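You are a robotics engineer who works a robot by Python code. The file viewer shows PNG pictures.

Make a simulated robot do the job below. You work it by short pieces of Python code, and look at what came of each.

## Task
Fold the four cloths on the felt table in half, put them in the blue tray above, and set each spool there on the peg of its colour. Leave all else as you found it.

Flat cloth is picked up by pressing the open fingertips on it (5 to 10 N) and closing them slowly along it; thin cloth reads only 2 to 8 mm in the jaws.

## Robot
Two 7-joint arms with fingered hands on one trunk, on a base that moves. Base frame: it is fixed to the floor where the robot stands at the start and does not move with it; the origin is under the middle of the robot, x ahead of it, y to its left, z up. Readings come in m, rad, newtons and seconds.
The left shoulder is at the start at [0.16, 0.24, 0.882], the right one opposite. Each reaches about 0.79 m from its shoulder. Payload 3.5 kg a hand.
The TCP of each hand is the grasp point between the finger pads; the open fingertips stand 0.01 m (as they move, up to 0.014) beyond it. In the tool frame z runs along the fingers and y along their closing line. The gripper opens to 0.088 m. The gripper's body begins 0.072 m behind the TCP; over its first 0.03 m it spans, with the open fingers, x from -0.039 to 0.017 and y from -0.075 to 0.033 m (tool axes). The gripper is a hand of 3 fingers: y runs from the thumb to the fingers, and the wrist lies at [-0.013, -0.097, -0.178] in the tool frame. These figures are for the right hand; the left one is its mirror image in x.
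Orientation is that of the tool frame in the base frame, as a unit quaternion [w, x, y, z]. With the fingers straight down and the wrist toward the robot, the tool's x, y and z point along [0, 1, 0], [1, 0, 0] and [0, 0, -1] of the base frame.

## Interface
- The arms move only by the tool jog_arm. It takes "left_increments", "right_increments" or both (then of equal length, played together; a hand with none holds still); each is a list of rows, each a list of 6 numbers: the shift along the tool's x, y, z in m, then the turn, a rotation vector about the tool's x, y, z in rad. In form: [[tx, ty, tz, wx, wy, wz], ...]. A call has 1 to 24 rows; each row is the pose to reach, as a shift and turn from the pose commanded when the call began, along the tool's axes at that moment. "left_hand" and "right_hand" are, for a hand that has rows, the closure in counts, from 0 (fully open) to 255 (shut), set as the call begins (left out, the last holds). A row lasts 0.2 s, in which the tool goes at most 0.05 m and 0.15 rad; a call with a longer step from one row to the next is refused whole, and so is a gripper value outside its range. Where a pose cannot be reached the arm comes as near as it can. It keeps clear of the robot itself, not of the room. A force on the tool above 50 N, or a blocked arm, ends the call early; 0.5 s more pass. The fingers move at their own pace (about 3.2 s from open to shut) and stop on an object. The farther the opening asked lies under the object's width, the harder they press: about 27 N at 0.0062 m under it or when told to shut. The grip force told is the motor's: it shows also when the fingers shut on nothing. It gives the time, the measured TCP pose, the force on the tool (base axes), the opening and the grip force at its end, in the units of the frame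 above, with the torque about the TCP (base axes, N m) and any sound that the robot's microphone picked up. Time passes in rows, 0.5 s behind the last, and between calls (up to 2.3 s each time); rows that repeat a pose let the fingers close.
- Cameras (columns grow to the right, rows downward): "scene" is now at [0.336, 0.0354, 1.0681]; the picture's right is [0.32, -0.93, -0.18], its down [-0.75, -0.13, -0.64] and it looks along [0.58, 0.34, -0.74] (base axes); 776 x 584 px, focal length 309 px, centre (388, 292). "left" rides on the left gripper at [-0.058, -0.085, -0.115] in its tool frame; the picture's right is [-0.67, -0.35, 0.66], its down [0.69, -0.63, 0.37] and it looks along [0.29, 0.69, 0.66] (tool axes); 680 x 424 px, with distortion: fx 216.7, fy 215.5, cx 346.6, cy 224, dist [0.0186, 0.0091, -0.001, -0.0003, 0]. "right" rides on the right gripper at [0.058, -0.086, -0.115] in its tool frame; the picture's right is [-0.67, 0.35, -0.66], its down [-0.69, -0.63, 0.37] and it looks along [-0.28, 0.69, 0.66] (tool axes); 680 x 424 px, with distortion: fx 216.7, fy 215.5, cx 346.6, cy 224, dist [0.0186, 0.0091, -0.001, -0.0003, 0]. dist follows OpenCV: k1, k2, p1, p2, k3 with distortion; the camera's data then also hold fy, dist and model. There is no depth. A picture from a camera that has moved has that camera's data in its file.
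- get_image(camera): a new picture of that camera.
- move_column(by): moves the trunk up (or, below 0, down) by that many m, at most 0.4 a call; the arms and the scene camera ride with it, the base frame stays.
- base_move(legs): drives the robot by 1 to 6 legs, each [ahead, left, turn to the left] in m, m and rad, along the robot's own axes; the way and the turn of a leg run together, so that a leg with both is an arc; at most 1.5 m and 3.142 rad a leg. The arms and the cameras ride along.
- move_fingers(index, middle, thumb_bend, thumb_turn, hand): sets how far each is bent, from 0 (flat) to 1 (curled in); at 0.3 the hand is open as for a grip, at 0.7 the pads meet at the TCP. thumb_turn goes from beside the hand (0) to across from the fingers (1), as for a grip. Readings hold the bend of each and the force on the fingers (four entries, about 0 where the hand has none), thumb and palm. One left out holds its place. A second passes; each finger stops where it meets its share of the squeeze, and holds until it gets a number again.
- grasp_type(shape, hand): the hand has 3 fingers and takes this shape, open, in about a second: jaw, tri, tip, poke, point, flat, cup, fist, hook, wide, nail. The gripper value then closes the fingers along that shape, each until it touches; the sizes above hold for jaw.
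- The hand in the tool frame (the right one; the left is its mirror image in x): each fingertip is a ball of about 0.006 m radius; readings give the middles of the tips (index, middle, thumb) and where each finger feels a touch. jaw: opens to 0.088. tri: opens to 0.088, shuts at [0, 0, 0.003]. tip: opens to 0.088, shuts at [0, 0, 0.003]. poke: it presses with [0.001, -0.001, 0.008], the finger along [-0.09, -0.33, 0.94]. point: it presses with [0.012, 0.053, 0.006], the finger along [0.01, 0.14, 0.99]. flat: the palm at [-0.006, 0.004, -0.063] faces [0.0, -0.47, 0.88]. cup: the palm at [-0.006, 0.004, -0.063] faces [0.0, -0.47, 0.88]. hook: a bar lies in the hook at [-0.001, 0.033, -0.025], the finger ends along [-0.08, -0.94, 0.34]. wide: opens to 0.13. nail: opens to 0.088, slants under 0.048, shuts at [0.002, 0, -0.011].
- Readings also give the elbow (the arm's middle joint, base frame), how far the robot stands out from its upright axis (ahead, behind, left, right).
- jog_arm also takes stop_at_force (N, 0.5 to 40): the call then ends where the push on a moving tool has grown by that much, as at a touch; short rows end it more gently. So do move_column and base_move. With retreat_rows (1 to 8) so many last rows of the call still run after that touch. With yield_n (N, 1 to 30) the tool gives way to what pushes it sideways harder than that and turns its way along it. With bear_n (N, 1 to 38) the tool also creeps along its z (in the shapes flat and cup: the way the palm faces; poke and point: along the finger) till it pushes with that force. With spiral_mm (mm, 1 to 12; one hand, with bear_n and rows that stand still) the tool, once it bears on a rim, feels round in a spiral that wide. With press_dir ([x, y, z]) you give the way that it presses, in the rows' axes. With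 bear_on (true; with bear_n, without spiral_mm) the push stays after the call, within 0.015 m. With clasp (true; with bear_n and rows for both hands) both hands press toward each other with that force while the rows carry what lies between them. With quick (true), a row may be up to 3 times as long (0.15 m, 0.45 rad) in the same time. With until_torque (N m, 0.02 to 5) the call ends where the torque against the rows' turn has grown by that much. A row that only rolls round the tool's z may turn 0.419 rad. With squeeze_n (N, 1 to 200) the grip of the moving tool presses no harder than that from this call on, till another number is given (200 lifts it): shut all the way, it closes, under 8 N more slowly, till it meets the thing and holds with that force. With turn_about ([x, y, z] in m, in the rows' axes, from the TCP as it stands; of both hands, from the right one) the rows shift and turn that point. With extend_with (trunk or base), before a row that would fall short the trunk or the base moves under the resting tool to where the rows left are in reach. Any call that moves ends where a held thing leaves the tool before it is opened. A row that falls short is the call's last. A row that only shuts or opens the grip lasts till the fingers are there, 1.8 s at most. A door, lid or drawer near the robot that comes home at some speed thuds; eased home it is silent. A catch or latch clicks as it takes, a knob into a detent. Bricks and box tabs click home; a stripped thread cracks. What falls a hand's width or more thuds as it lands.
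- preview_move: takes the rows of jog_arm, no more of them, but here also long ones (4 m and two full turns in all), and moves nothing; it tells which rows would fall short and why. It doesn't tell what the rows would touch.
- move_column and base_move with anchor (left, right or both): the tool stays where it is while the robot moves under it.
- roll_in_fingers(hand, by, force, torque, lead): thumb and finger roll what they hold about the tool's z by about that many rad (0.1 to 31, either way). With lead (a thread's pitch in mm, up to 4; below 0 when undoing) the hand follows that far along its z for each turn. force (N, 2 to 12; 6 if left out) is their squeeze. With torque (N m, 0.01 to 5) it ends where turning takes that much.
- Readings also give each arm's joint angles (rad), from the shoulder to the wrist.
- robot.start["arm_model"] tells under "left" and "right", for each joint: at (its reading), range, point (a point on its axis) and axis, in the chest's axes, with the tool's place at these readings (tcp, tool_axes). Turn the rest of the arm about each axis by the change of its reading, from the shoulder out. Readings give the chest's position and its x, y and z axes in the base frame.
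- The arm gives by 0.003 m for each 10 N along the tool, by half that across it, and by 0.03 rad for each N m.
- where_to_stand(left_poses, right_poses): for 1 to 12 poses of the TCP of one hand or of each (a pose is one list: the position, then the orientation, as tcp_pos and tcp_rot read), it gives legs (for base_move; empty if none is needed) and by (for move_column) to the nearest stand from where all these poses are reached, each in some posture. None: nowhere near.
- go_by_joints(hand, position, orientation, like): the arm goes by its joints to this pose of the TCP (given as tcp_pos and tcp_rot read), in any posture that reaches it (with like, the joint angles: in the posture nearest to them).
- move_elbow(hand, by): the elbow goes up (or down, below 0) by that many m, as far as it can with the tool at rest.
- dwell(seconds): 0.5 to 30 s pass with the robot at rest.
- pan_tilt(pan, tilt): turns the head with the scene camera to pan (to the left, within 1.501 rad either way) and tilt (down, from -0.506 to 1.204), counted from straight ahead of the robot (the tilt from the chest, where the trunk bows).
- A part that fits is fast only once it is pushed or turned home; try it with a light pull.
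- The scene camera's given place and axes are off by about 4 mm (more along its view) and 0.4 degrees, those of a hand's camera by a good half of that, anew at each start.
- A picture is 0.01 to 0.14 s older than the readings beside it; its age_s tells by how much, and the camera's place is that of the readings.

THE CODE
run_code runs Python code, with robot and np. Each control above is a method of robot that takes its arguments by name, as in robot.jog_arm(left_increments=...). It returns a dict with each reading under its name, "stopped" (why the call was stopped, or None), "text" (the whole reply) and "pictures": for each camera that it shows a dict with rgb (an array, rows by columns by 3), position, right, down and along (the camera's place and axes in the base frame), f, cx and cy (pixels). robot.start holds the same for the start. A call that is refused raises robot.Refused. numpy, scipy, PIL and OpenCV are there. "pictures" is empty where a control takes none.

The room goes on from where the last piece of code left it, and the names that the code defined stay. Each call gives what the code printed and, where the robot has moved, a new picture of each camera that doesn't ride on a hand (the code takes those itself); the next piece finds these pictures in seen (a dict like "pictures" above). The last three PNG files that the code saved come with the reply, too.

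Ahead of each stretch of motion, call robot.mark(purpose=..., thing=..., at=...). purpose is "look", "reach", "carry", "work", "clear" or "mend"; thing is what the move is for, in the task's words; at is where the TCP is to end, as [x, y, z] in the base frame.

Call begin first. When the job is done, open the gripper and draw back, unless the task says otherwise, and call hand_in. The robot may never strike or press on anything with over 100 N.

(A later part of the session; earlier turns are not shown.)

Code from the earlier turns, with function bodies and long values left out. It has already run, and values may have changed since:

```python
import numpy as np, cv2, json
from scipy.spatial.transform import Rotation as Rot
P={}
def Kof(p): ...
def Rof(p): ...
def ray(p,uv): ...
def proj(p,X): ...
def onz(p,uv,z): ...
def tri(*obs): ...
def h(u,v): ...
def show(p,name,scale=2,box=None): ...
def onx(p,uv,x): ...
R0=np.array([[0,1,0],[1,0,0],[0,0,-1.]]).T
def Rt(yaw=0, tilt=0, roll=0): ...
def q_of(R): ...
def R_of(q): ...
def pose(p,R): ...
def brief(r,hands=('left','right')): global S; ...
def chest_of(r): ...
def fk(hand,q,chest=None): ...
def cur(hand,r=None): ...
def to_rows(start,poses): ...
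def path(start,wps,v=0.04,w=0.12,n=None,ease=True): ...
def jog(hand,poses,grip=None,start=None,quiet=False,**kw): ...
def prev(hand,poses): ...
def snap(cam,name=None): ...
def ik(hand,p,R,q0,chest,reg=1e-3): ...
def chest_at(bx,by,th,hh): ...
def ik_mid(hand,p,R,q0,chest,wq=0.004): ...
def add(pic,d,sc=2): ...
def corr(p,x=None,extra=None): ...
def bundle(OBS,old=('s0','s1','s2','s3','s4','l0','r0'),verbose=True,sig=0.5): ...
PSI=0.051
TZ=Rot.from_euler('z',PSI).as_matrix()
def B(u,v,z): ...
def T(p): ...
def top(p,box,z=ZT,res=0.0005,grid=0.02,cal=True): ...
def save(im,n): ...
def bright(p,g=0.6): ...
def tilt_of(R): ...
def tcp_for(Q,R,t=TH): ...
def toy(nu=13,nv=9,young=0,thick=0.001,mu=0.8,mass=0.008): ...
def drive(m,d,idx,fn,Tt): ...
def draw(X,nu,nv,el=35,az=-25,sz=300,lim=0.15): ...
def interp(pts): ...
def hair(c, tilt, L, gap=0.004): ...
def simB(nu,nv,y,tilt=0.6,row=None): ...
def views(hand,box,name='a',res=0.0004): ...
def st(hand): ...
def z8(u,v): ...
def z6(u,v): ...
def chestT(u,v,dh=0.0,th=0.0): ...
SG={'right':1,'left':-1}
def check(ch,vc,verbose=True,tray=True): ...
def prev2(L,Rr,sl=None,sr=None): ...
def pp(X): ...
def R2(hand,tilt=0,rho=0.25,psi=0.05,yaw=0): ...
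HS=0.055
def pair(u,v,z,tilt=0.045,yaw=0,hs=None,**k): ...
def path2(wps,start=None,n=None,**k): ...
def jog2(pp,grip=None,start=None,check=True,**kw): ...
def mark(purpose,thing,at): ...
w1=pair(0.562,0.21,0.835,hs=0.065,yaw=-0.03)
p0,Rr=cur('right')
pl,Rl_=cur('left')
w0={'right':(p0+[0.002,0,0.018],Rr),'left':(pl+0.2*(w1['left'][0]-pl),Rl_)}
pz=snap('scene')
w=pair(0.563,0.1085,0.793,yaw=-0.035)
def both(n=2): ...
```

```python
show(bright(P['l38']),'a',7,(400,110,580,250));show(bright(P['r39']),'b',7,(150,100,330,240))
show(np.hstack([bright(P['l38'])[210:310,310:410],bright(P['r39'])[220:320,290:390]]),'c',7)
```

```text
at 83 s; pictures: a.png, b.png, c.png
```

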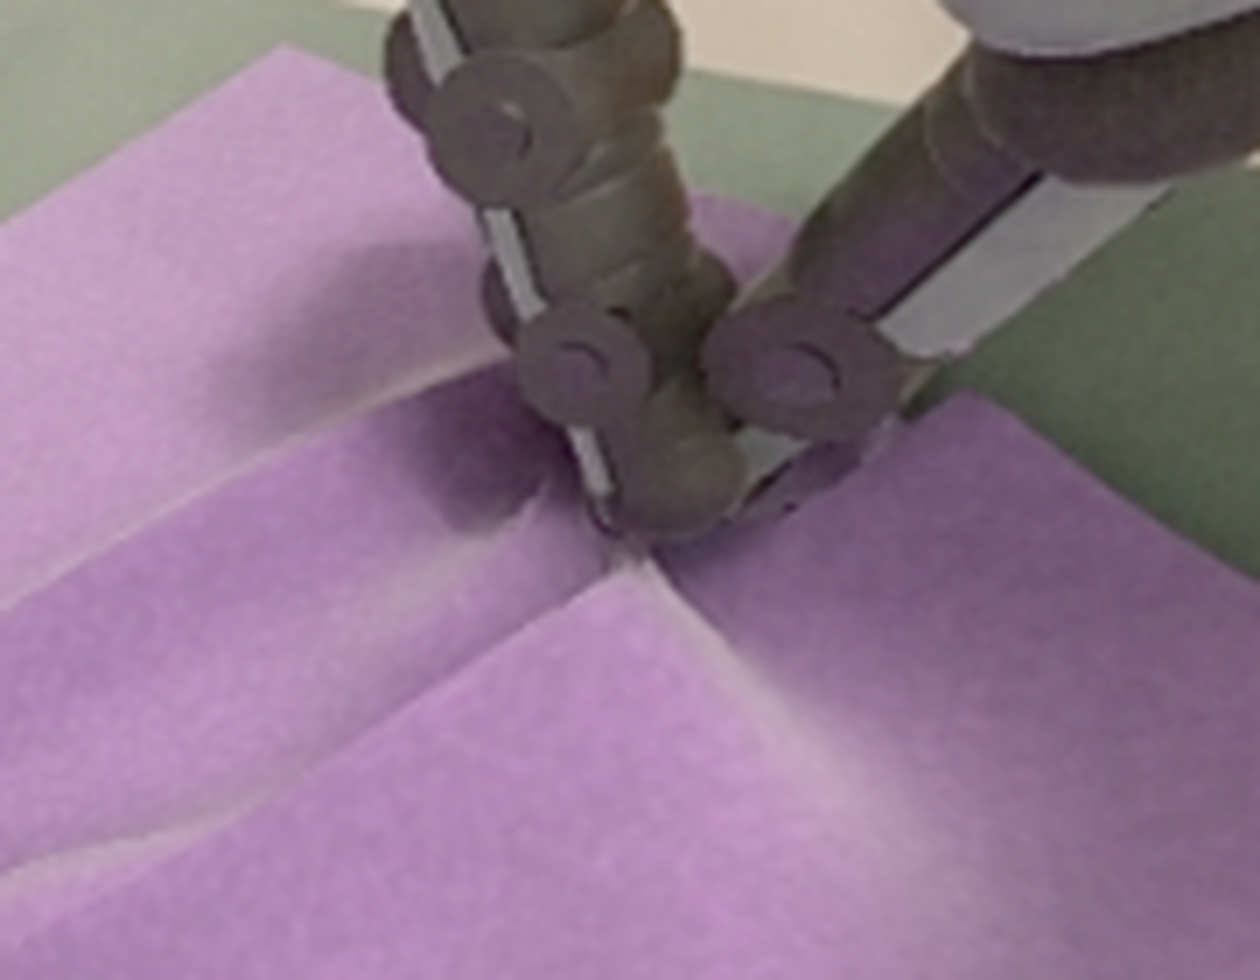

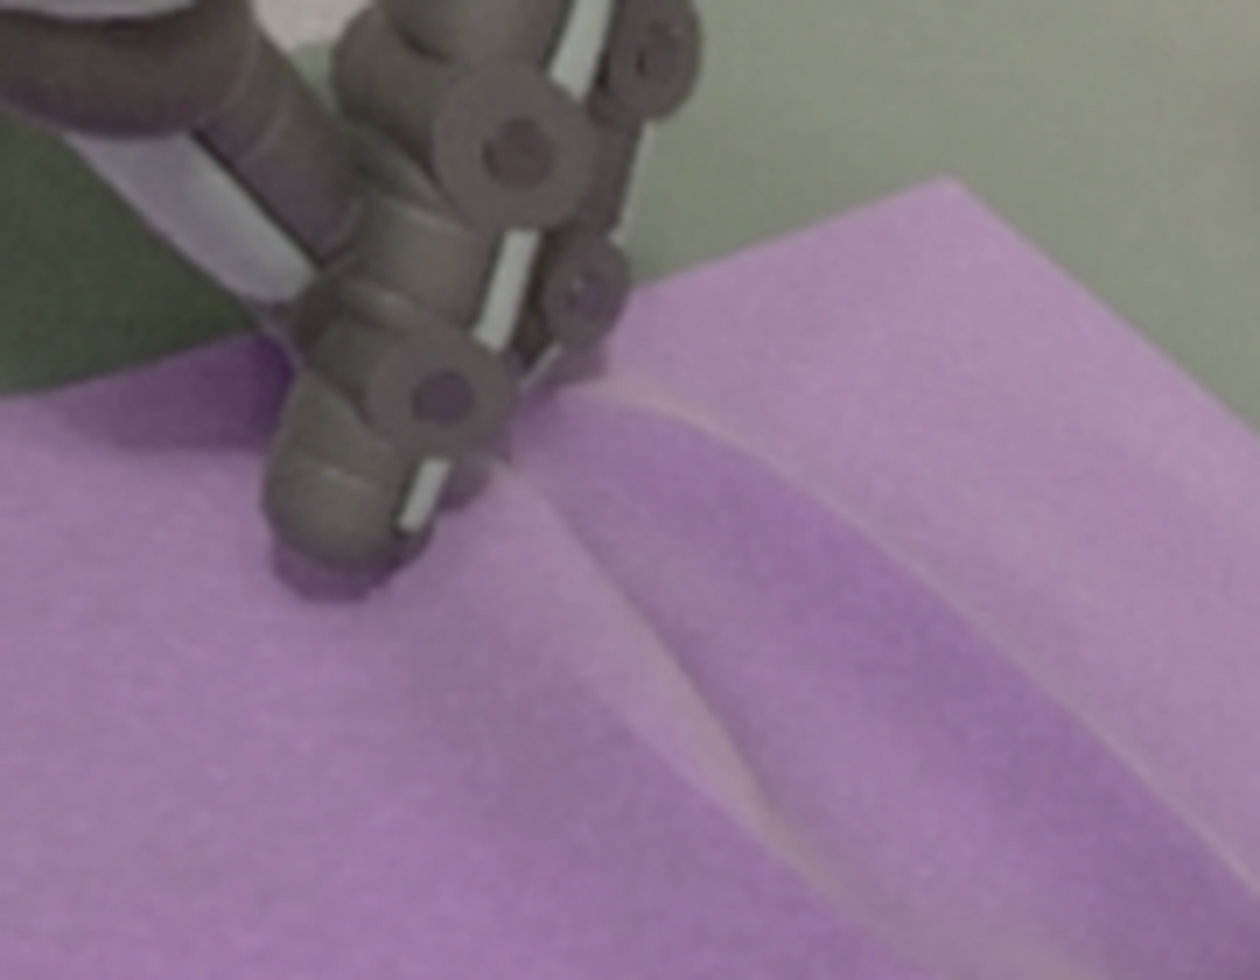

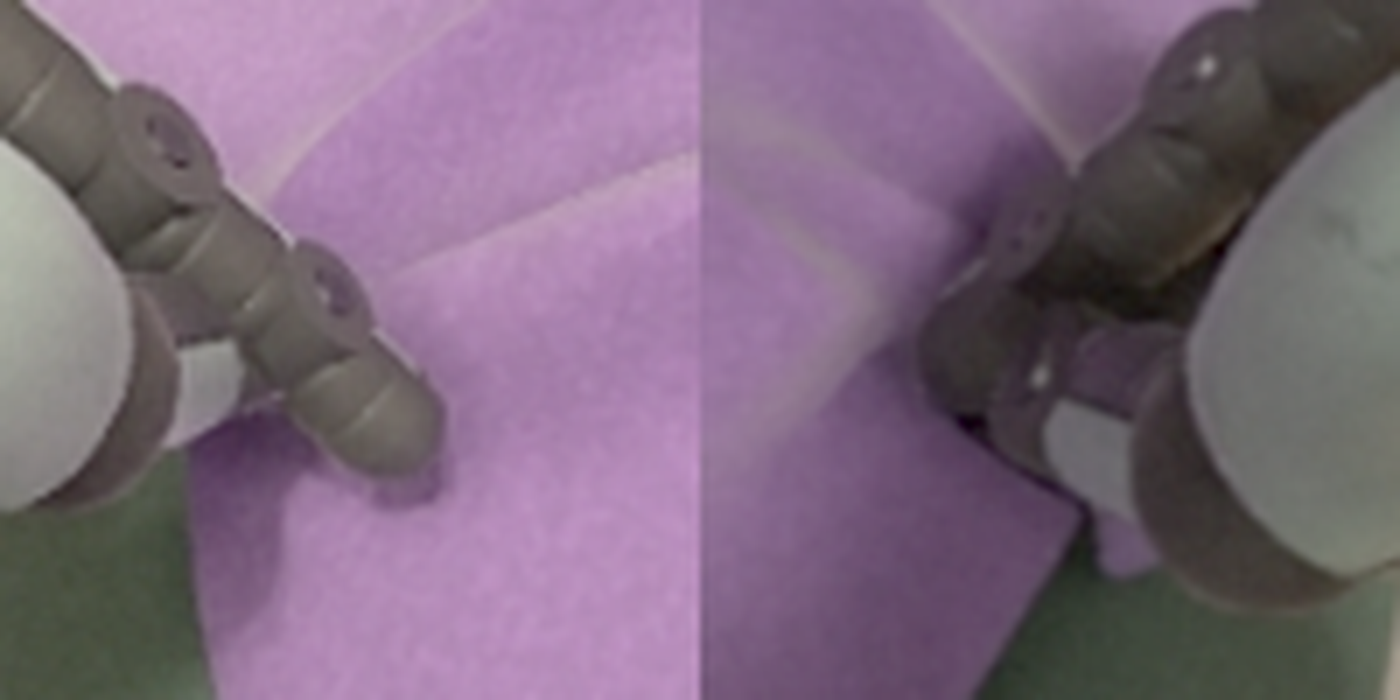

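```python
mark("mend","purple cloth",S['right_tcp_pos'])
r=jog2({hd:[cur(hd)]*6 for hd in SG},grip=100,bear_n=5)
both();save(top(snap('scene'),(0.42,0.76,-0.02,0.24),res=0.0004),'b')
```

```text
t 85.7 stopped None base [0.096, 0.3334, 0.052] chest [0.096, 0.3332, 1.1848]
  left pos [0.5549, 0.1909, 0.7914] rot [0.104, 0.715, 0.687, -0.075] F [-1.8, -2.0, 5.6] w 0.056 gf 0.1 elbow [0.357, 0.522, 0.985]
    q [0.953, 0.003, -1.192, 1.285, 0.522, -1.372, 1.888] ff [0.0, 2.4, 0.0, 0.0, 0.5, 0.0] tips [[-0.0047, 0.033, 0.0032], [0.0089, 0.034, 0.0032], [0.0001, -0.0371, 0.0021]]
  right pos [0.5588, 0.0838, 0.7912] rot [-0.072, 0.675, 0.727, 0.104] F [2.6, 0.7, 8.4] w 0.0274 gf 0.1 elbow [0.245, -0.154, 1.041]
    q [0.335, 1.11, -0.716, 1.918, 0.733, -0.798, 1.262] ff [0.0, 2.9, 0.0, 0.1, 2.0, 0.0] tips [[0.0049, 0.0212, 0.0046], [-0.0095, 0.0234, 0.0027], [0.001, -0.0177, 0.002]]
  > left_touch: [-, [0.0133, 0.0324, 0.0101], [0.0045, -0.04, 0.0088]]
  > right_touch: [-, [-0.0129, 0.0218, 0.0103], [-0.0036, -0.0191, 0.009]]
  > left joints allow a turn about the tool's z of: [1.92, -0.524]
  > right joints allow a turn about the tool's z of: [1.745, -0.349]
  bend [0.46, 0.45, 0.42, 1.0] T [0.5639 0.1624 0.7914] Fm [-0.47, -0.61, 5.23] tq [0.3, -0.1, 0.16] tilt/roll/yaw [ 0.046 -0.253 -0.085]
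  bend [0.56, 0.55, 0.59, 1.0] T [0.5623 0.0552 0.7912] Fm [2.54, 1.32, 5.89] tq [-0.04, -0.18, 0.07] tilt/roll/yaw [0.054 0.248 0.016]
saved l41
saved r42
saved s43
at 87 s; pictures: scene, a.png, b.png
```

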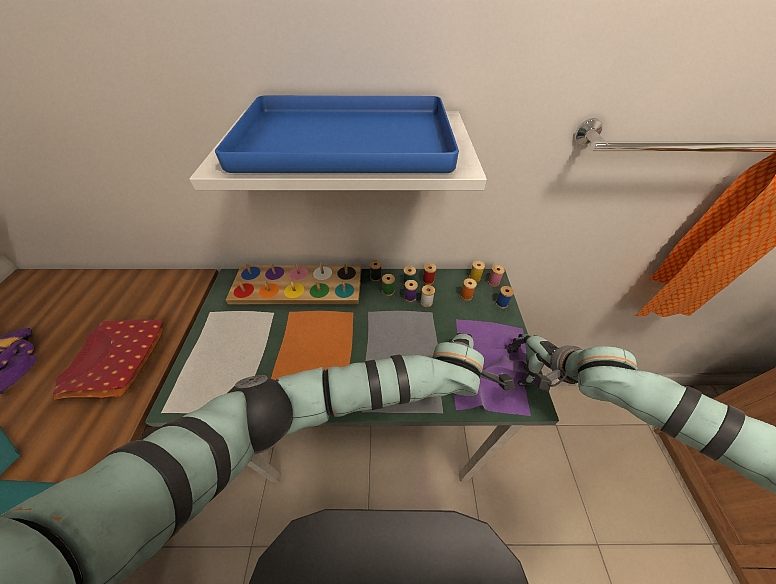

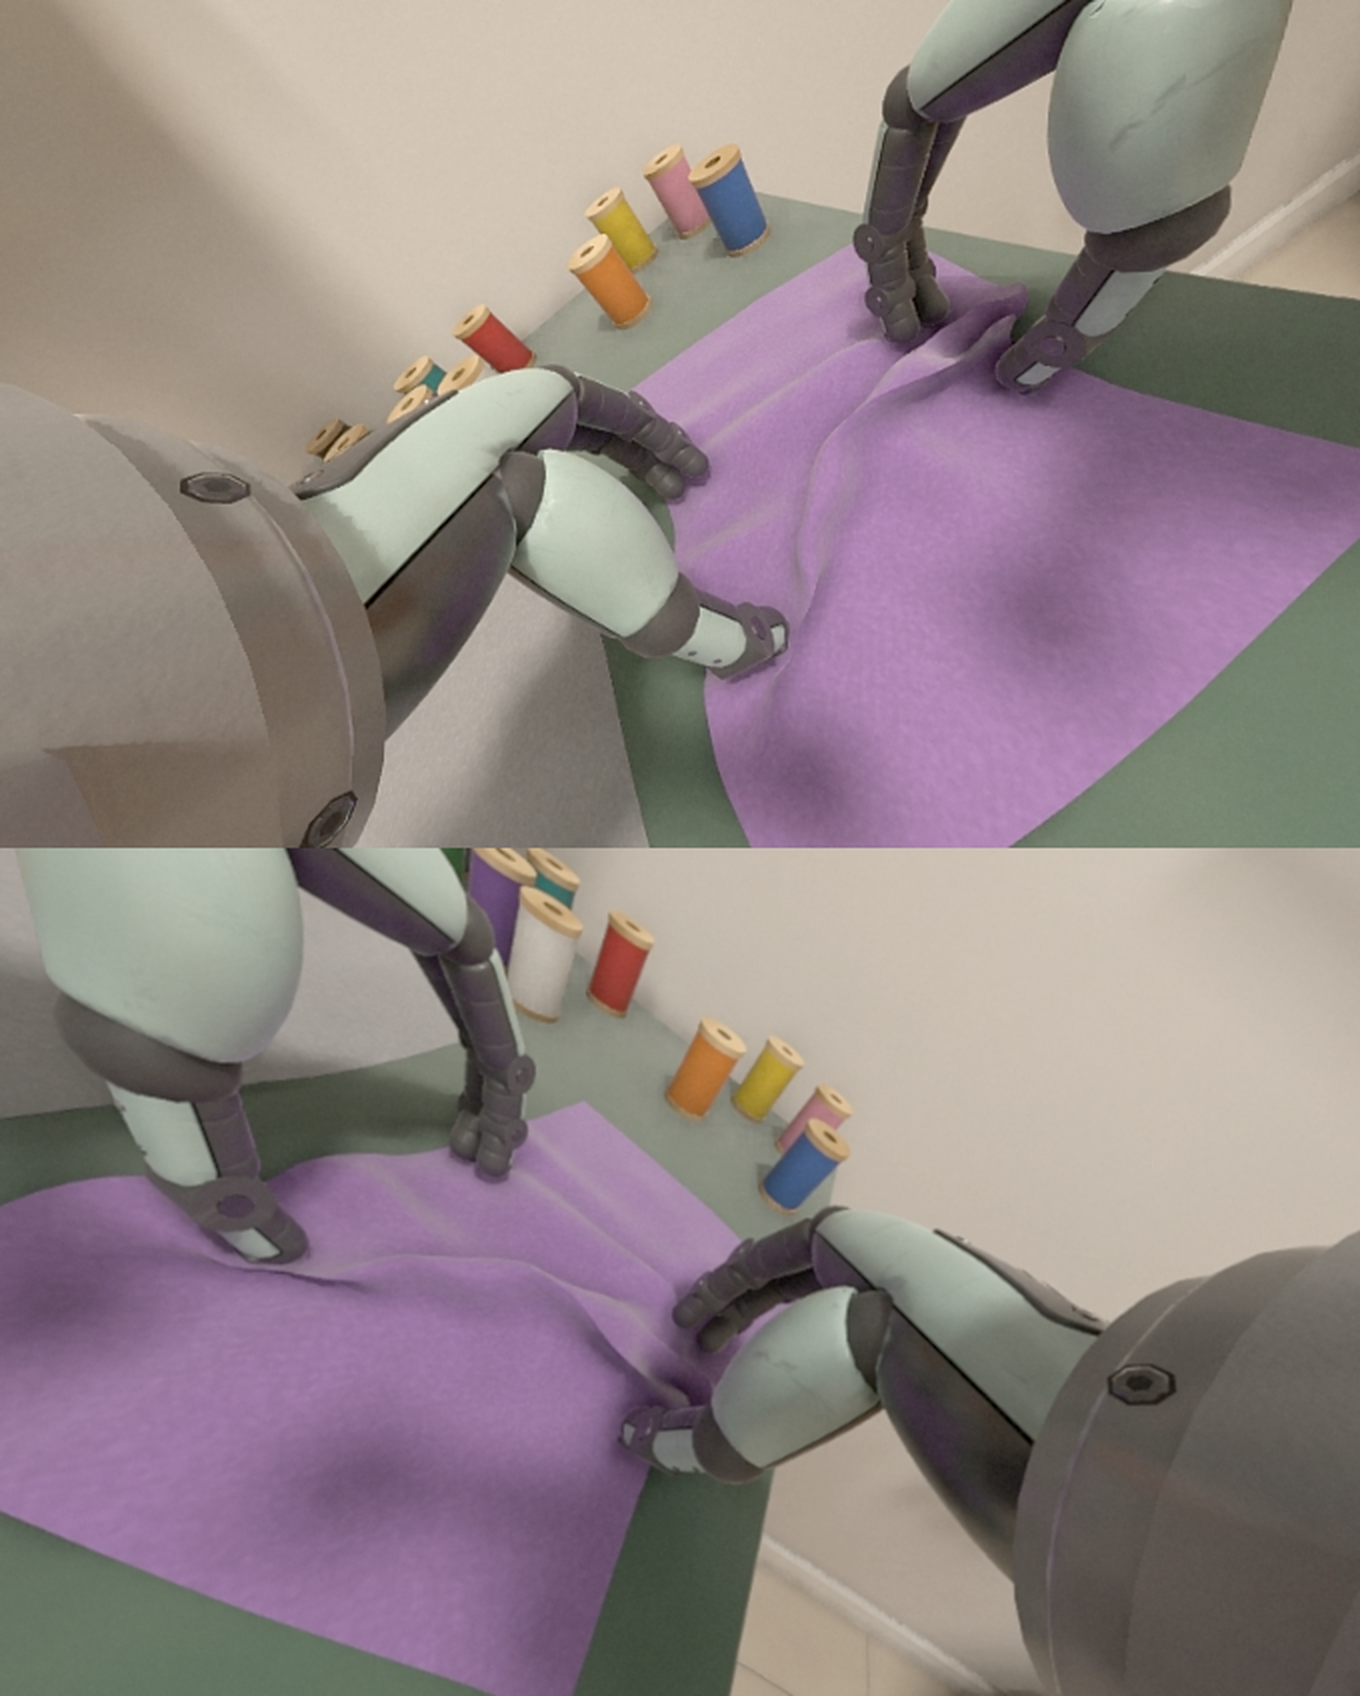

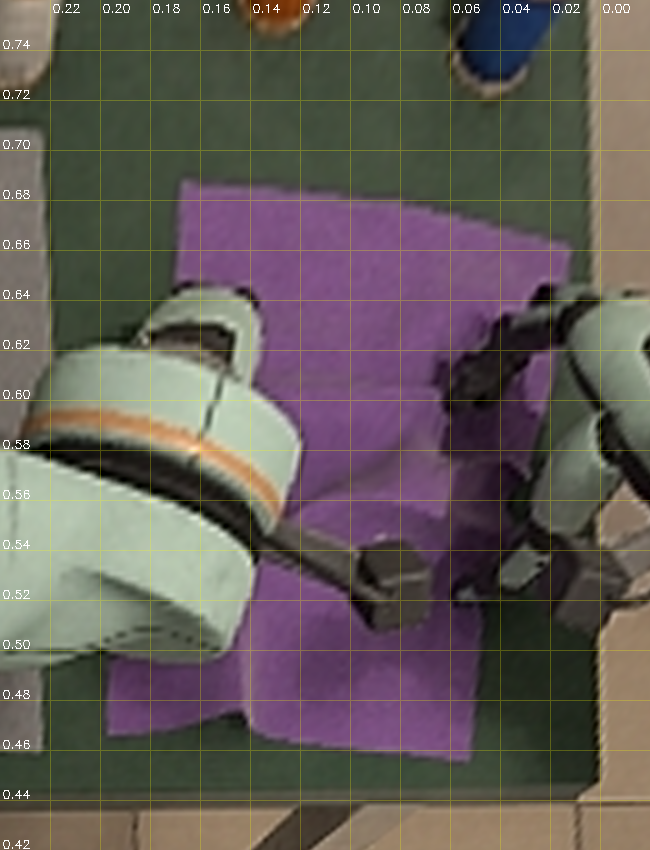

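```python
up={hd:(cur(hd)[0]+[0,0,0.025],cur(hd)[1]) for hd in SG}
w=pair(0.584,0.3025,0.7955)
mark("reach","grey cloth",w['right'][0])
r=jog2(path2([up,pair(0.575,0.20,0.83),pair(0.584,0.295,0.818),w],n=14),grip=88)
r=jog2({hd:[pair(0.584,0.3025,0.7935)[hd]]*5 for hd in SG},bear_n=3.5)
both();
```

```text
t 90.3 stopped None base [0.096, 0.3334, 0.052] chest [0.0974, 0.3344, 1.185]
  left pos [0.5655, 0.3875, 0.7938] rot [0.103, 0.703, 0.7, -0.068] F [-0.4, -1.2, 0.5] w 0.0568 gf 0.1 elbow [0.325, 0.696, 0.983]
    q [0.756, 0.557, -1.08, 1.778, 0.59, -1.319, 1.756] ff [0.0, 0.0, 0.0, 0.0, 0.0, 0.0] tips [[-0.0049, 0.0339, 0.0032], [0.0087, 0.0348, 0.0031], [0.0003, -0.0352, 0.0027]]
  right pos [0.5697, 0.2777, 0.7917] rot [-0.081, 0.665, 0.736, 0.096] F [0.8, 2.2, 0.1] w 0.0538 gf 0.2 elbow [0.3179, -0.032, 0.963]
    q [0.576, 0.611, -0.871, 1.84, 0.616, -1.278, 1.525] ff [0.0, 0.4, 0.0, 0.0, 0.0, 0.0] tips [[0.005, 0.0332, 0.0034], [-0.0111, 0.0319, 0.0027], [-0.0005, -0.0339, 0.0021]]
  > right_touch: [-, [-0.0135, 0.0321, 0.0101], -]
  > left joints allow a turn about the tool's z of: [4.538, -1.396]
  > right joints allow a turn about the tool's z of: [1.396, -0.873]
  bend [0.44, 0.44, 0.44, 1.0] T [0.5845 0.3582 0.7938] Fm None tq [0.36, -0.08, 0.28] tilt/roll/yaw [ 0.05  -0.242 -0.049]
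  bend [0.46, 0.46, 0.45, 0.99] T [0.5831 0.2483 0.7917] Fm None tq [-0.19, -0.14, 0.16] tilt/roll/yaw [0.034 0.25  0.046]
t 91.5 stopped None base [0.096, 0.3334, 0.052] chest [0.0964, 0.3343, 1.1851]
  left pos [0.5649, 0.3857, 0.7915] rot [0.103, 0.702, 0.7, -0.076] F [-0.2, -0.3, 4.6] w 0.0566 gf 0.1 elbow [0.325, 0.695, 0.982]
    q [0.756, 0.553, -1.079, 1.766, 0.599, -1.304, 1.749] ff [0.1, 0.5, 0.0, 0.0, 1.4, 0.1] tips [[-0.0049, 0.0339, 0.0032], [0.0087, 0.0348, 0.0031], [0.0003, -0.0352, 0.0027]]
  right pos [0.5702, 0.2777, 0.7916] rot [-0.078, 0.661, 0.74, 0.099] F [1.4, 1.5, 6.0] w 0.0536 gf 0.1 elbow [0.3179, -0.032, 0.963]
    q [0.576, 0.613, -0.874, 1.836, 0.607, -1.26, 1.515] ff [0.0, 0.0, 0.1, 0.0, 3.5, 0.1] tips [[0.005, 0.0332, 0.0034], [-0.0099, 0.0331, 0.0027], [0.0002, -0.0345, 0.0024]]
  > left_touch: [-, [0.013, 0.0356, 0.0097], [0.0058, -0.0381, 0.0094]]
  > right_touch: [-, -, [-0.0053, -0.0363, 0.0088]]
  > left joints allow a turn about the tool's z of: [4.538, -1.396]
  > right joints allow a turn about the tool's z of: [1.396, -0.873]
  bend [0.44, 0.44, 0.44, 0.99] T [0.5838 0.3564 0.7915] Fm [-0.34, -0.83, 2.88] tq [0.29, 0.06, 0.02] tilt/roll/yaw [ 0.038 -0.254 -0.049]
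  bend [0.46, 0.46, 0.46, 0.99] T [0.5836 0.2483 0.7916] Fm [1.07, 1.46, 3.8] tq [-0.27, 0.21, 0.1] tilt/roll/yaw [0.043 0.249 0.056]
saved l44
saved r45
at 92 s; pictures: scene, a.png
```

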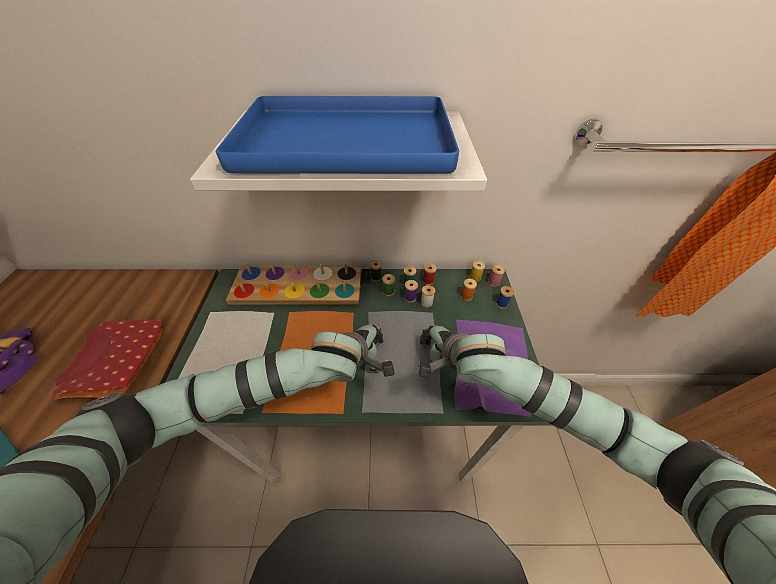

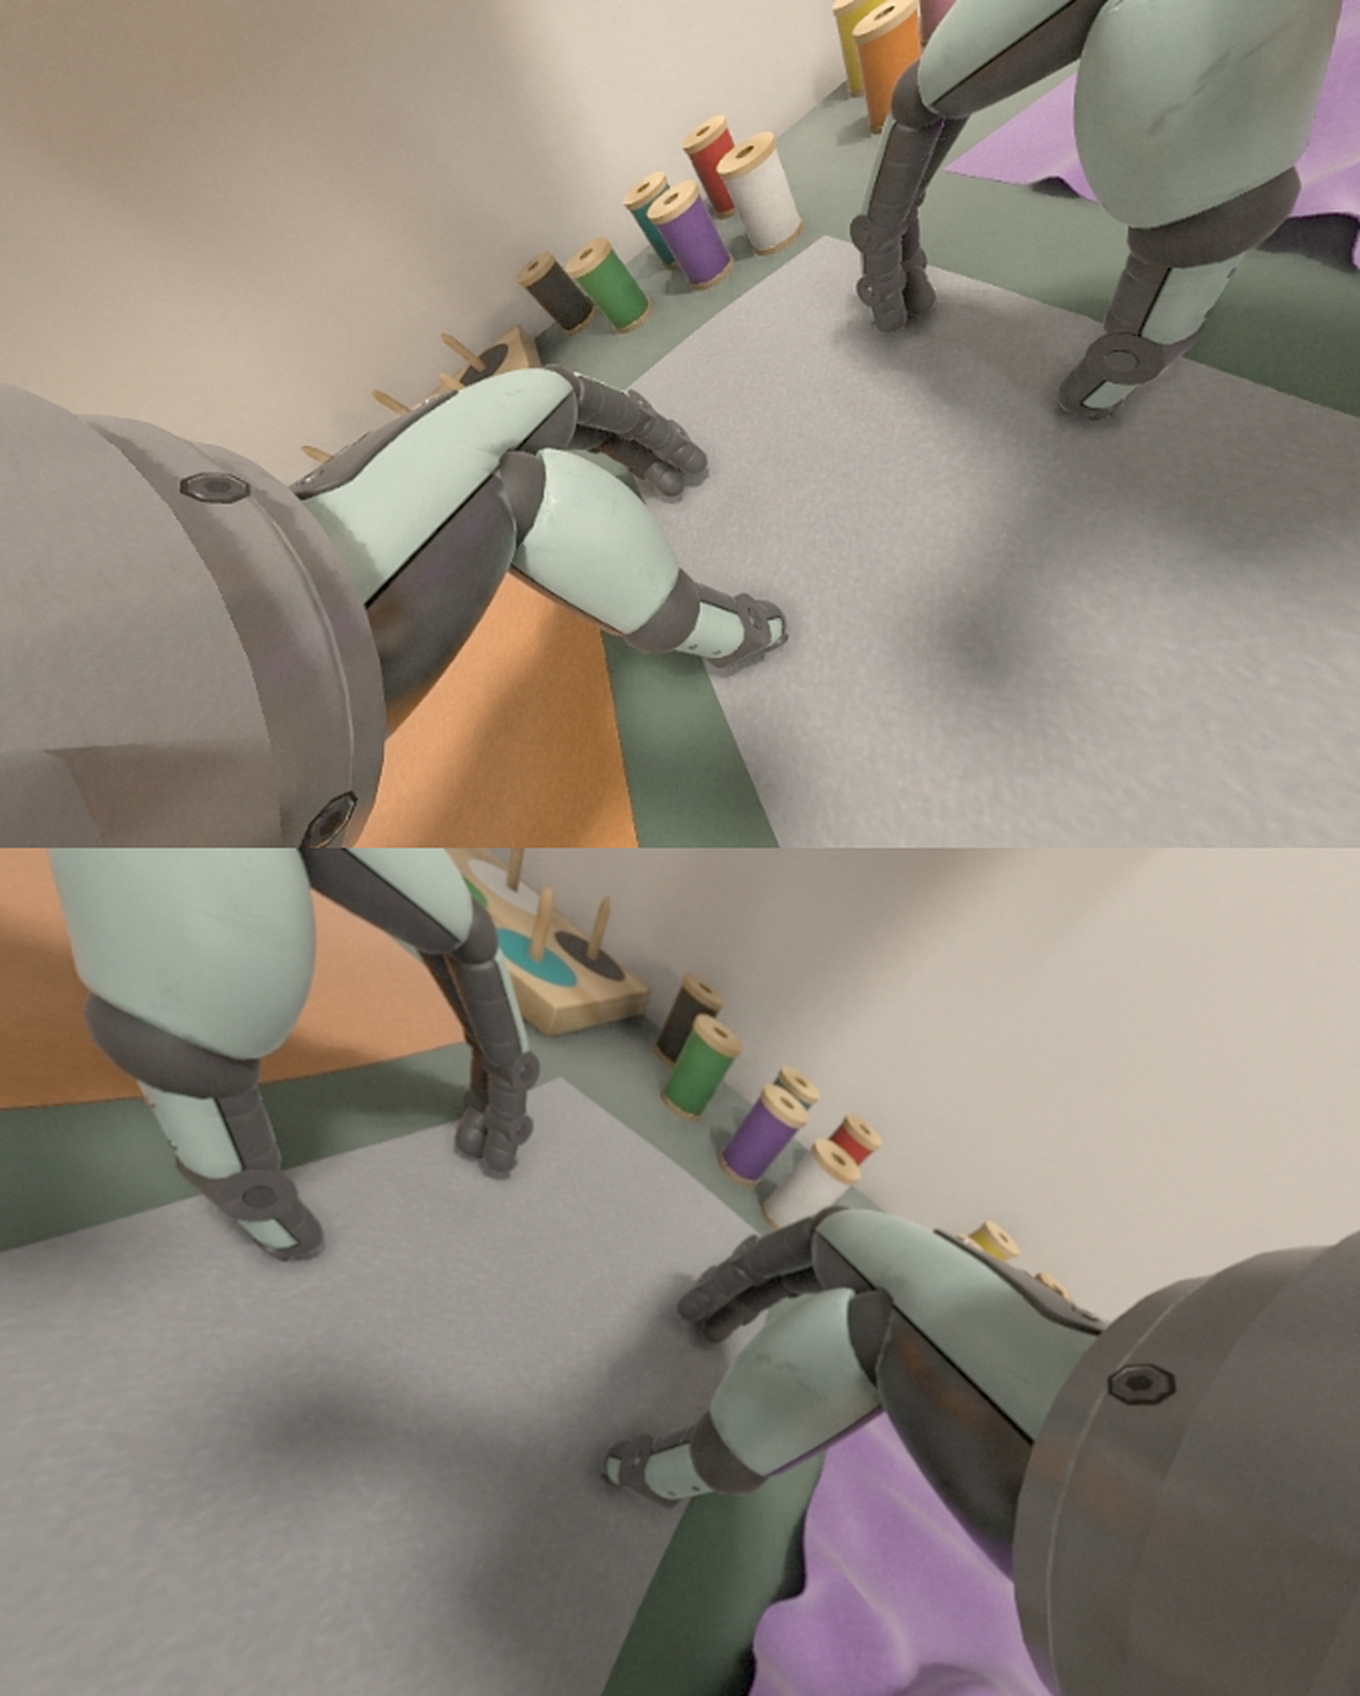

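```python
mark("work","grey cloth",S['right_tcp_pos'])
r=brief(robot.move_fingers(hand='right',middle=0.555,thumb_bend=0.555),('right',));st('right')
a=snap('left');show(bright(a),'c',3,(300,60,680,350))
r=brief(robot.move_fingers(hand='left',middle=0.545,thumb_bend=0.545),('left',));st('left')
both();save(top(snap('scene'),(0.42,0.76,0.18,0.44),res=0.0004),'b')
```

```text
t 92.8 stopped None base [0.0961, 0.3334, 0.052] chest [0.0971, 0.3346, 1.185]
  right pos [0.5717, 0.2781, 0.7919] rot [-0.074, 0.661, 0.74, 0.103] F [1.8, 1.3, 1.7] w 0.0342 gf 0.8 elbow [0.317, -0.032, 0.963]
    q [0.572, 0.611, -0.874, 1.836, 0.59, -1.255, 1.517] ff [0.0, 2.1, 0.0, 0.0, 0.0, 0.0] tips [[0.005, 0.0332, 0.0034], [-0.0098, 0.0209, 0.0034], [0.0036, -0.0157, 0.0012]]
  > left_touch: [-, [0.0128, 0.0339, 0.0107], [0.0046, -0.039, 0.0086]]
  > right_touch: [-, [-0.0125, 0.0206, 0.0104], -]
  bend [0.46, 0.56, 0.59, 0.99] T [0.5851 0.2486 0.7919] Fm [1.72, 1.33, 5.17] tq [-0.01, -0.4, 0.05] tilt/roll/yaw [0.055 0.248 0.055]
saved l46
t 94.8 stopped None base [0.096, 0.3333, 0.052] chest [0.0968, 0.3338, 1.1851]
  left pos [0.5655, 0.385, 0.7916] rot [0.104, 0.703, 0.7, -0.073] F [1.5, 0.1, 5.3] w 0.0435 gf 1.7 elbow [0.325, 0.695, 0.982]
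    q [0.754, 0.552, -1.079, 1.766, 0.59, -1.304, 1.751] ff [0.0, 2.1, 0.0, 0.0, 0.0, 0.1] tips [[-0.0049, 0.0339, 0.0032], [0.0094, 0.0205, 0.0025], [-0.0009, -0.0236, 0.0027]]
  > left_touch: [-, [0.0133, 0.0201, 0.0101], -]
  > right_touch: [-, [-0.0097, 0.0225, 0.0106], -]
  bend [0.44, 0.56, 0.53, 1.0] T [0.5844 0.3557 0.7916] Fm [0.68, -0.15, 5.18] tq [0.2, -0.09, -0.04] tilt/roll/yaw [ 0.044 -0.251 -0.05 ]
saved l47
saved r48
saved s49
at 96 s; pictures: scene, c.png, a.png, b.png
```

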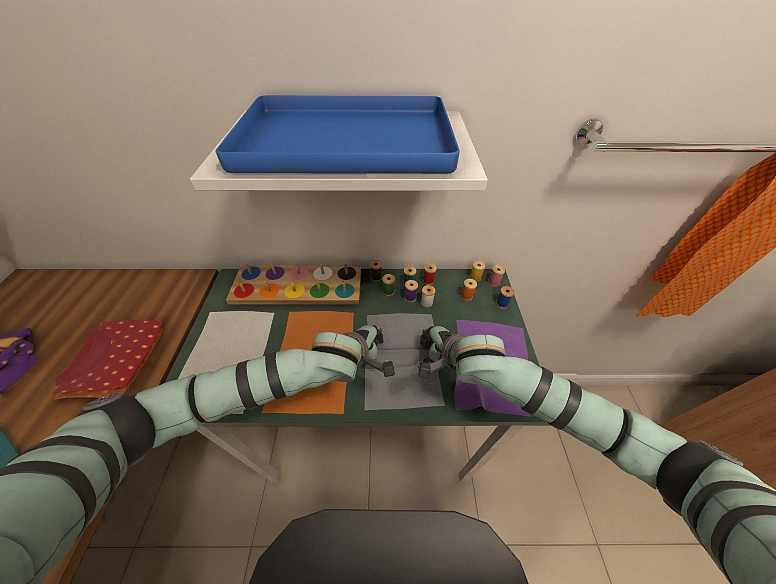

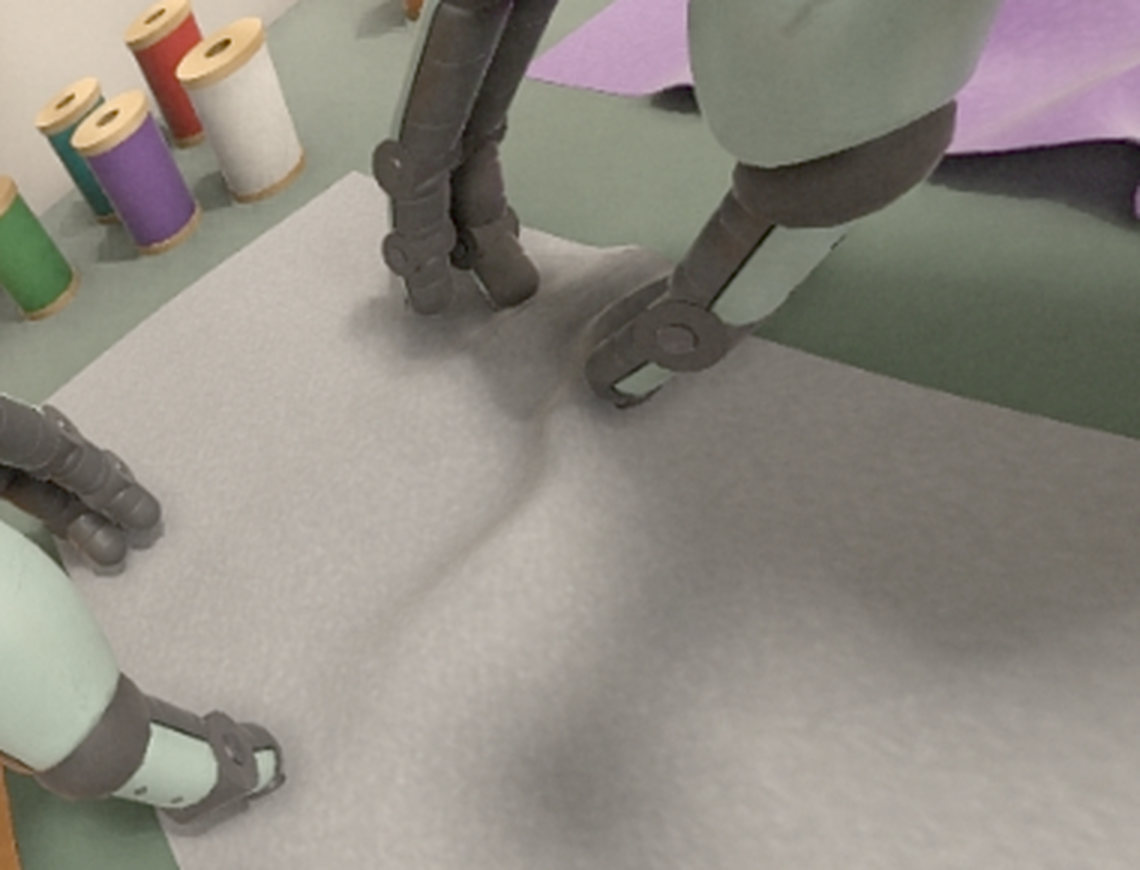

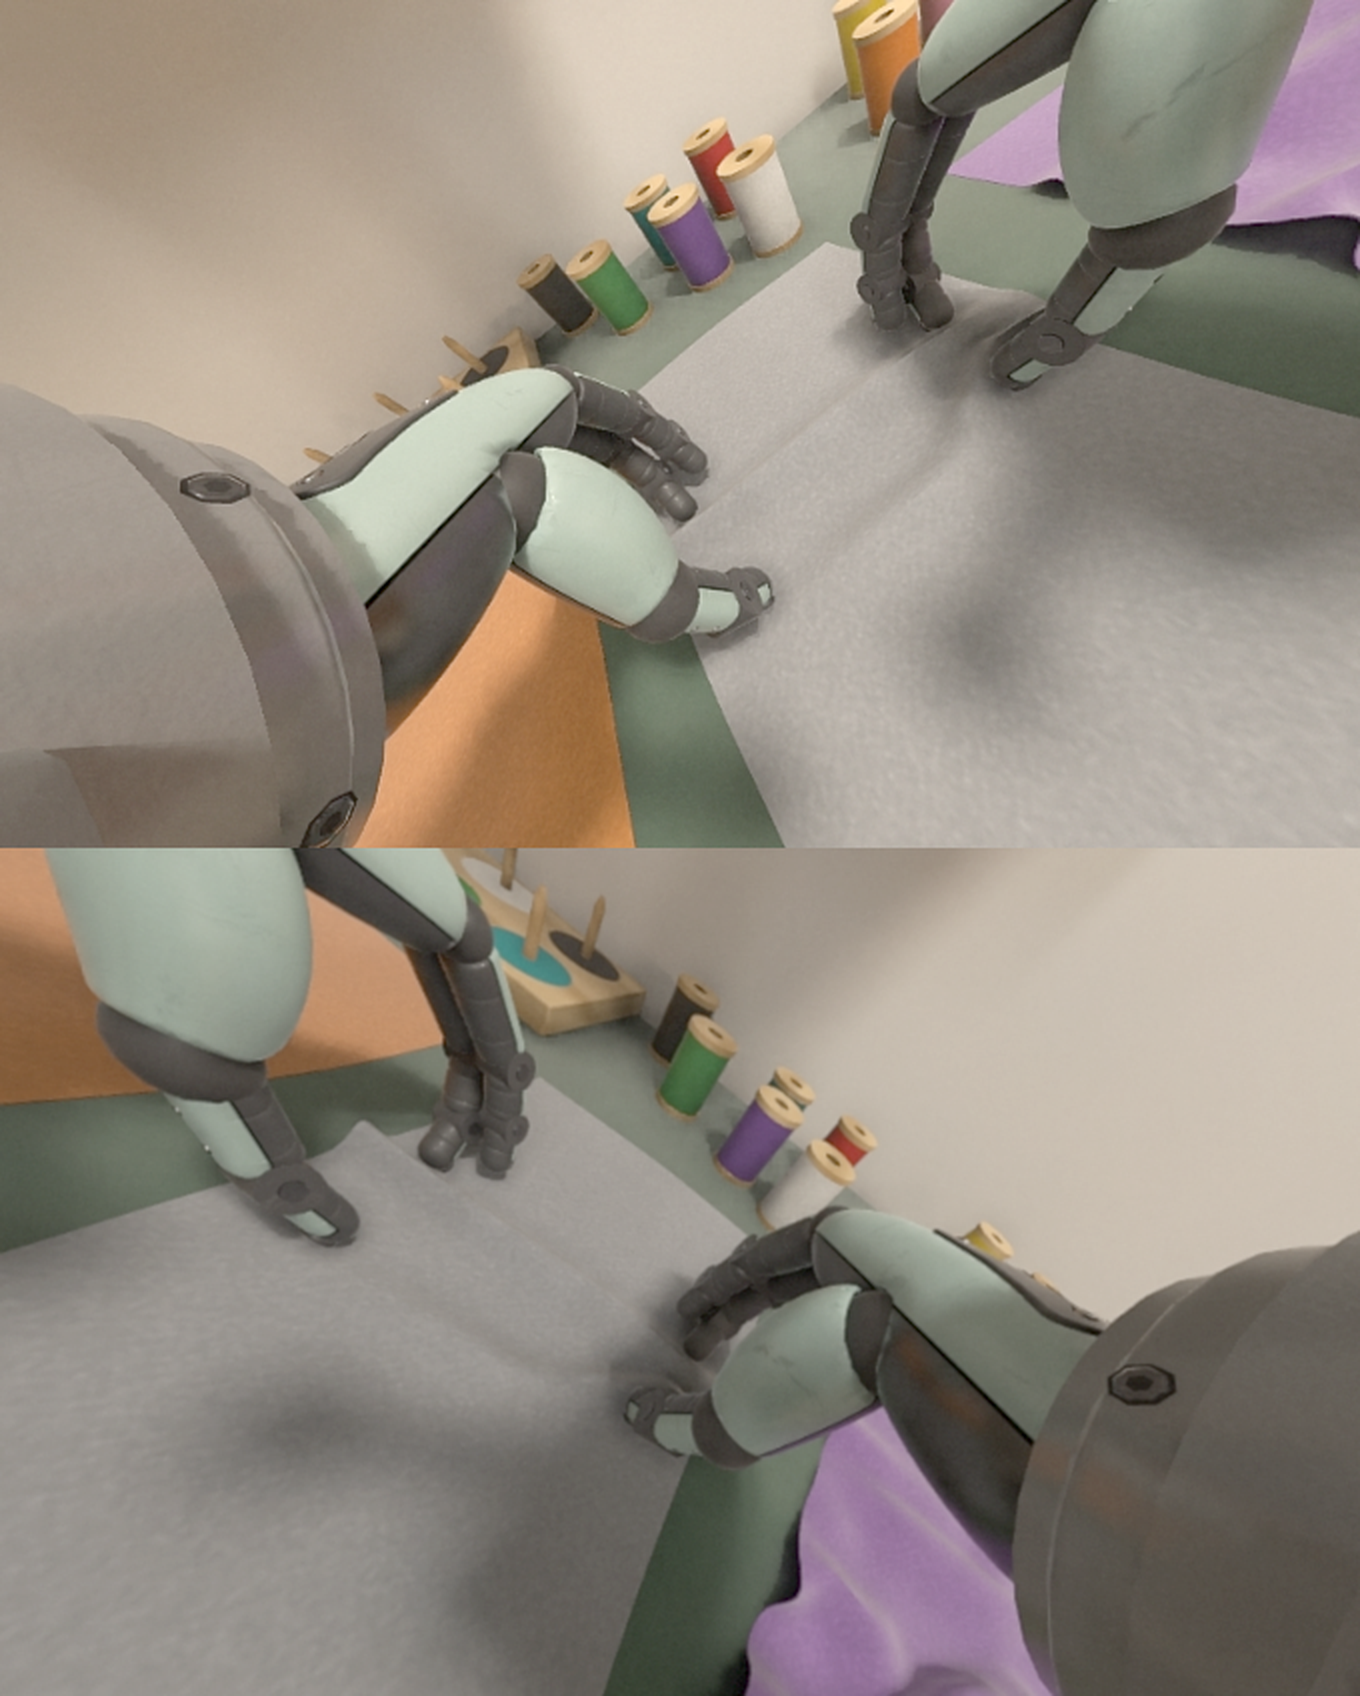

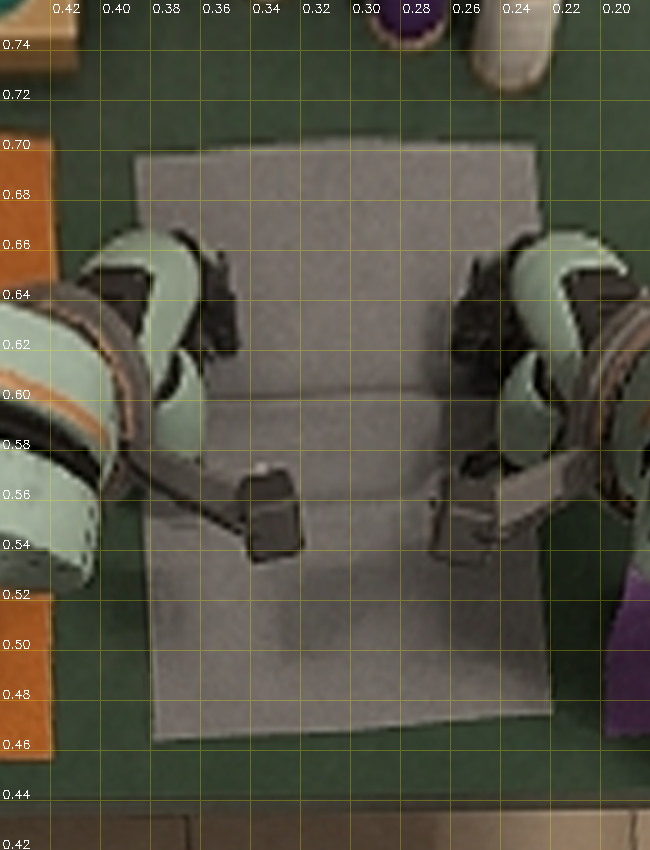

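```python
def side(n='a'):
    a=snap('left');b=snap('right')
    show(np.hstack([bright(a)[100:260,410:590],bright(b)[100:260,110:290]]),n,4);return a,b
show(np.hstack([bright(P['l47'])[100:260,410:590],bright(P['r48'])[100:260,110:290]]),'c',4)
r=brief(robot.move_fingers(hand='right',middle=0.625,thumb_bend=0.63),('right',));st('right')
r=brief(robot.move_fingers(hand='left',middle=0.625,thumb_bend=0.62),('left',));st('left')
side();save(top(snap('scene'),(0.42,0.76,0.18,0.44),res=0.0004),'b')
```

```text
t 96.6 stopped None base [0.096, 0.3333, 0.052] chest [0.0967, 0.3342, 1.1851]
  right pos [0.5725, 0.2772, 0.7938] rot [-0.072, 0.661, 0.74, 0.102] F [6.2, 1.9, 6.3] w 0.0326 gf 3.8 elbow [0.318, -0.032, 0.963]
    q [0.576, 0.611, -0.871, 1.838, 0.597, -1.264, 1.518] ff [0.0, 7.1, 0.0, 0.0, 0.0, 0.0] tips [[0.005, 0.0332, 0.0034], [-0.0052, 0.0138, 0.006], [0.0022, -0.0149, 0.0034]]
  > left_touch: [-, -, [0.0049, -0.0284, 0.0093]]
  > right_touch: [-, [-0.0092, 0.0133, 0.0134], -]
  bend [0.46, 0.61, 0.63, 1.0] T [0.5859 0.2477 0.7938] Fm [3.77, 1.15, 4.75] tq [-0.07, -0.36, 0.03] tilt/roll/yaw [0.056 0.244 0.055]
t 97.8 stopped None base [0.096, 0.3334, 0.052] chest [0.097, 0.3343, 1.1851]
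  left pos [0.566, 0.3848, 0.7926] rot [0.105, 0.703, 0.699, -0.073] F [1.7, -0.6, 6.5] w 0.0328 gf 1.4 elbow [0.325, 0.695, 0.982]
    q [0.756, 0.552, -1.079, 1.768, 0.59, -1.306, 1.751] ff [0.0, 2.9, 0.0, 0.0, 0.0, 0.1] tips [[-0.0049, 0.0339, 0.0032], [0.0099, 0.0141, 0.0036], [-0.0021, -0.0128, 0.0029]]
  > left_touch: [-, [0.0131, 0.012, 0.01], -]
  > right_touch: [-, [-0.0099, 0.0128, 0.0113], -]
  bend [0.44, 0.62, 0.65, 1.0] T [0.5849 0.3554 0.7926] Fm [0.87, -0.67, 6.68] tq [0.2, -0.11, -0.11] tilt/roll/yaw [ 0.046 -0.252 -0.051]
saved l50
saved r51
saved s52
at 98 s; pictures: scene, c.png, a.png, b.png
```

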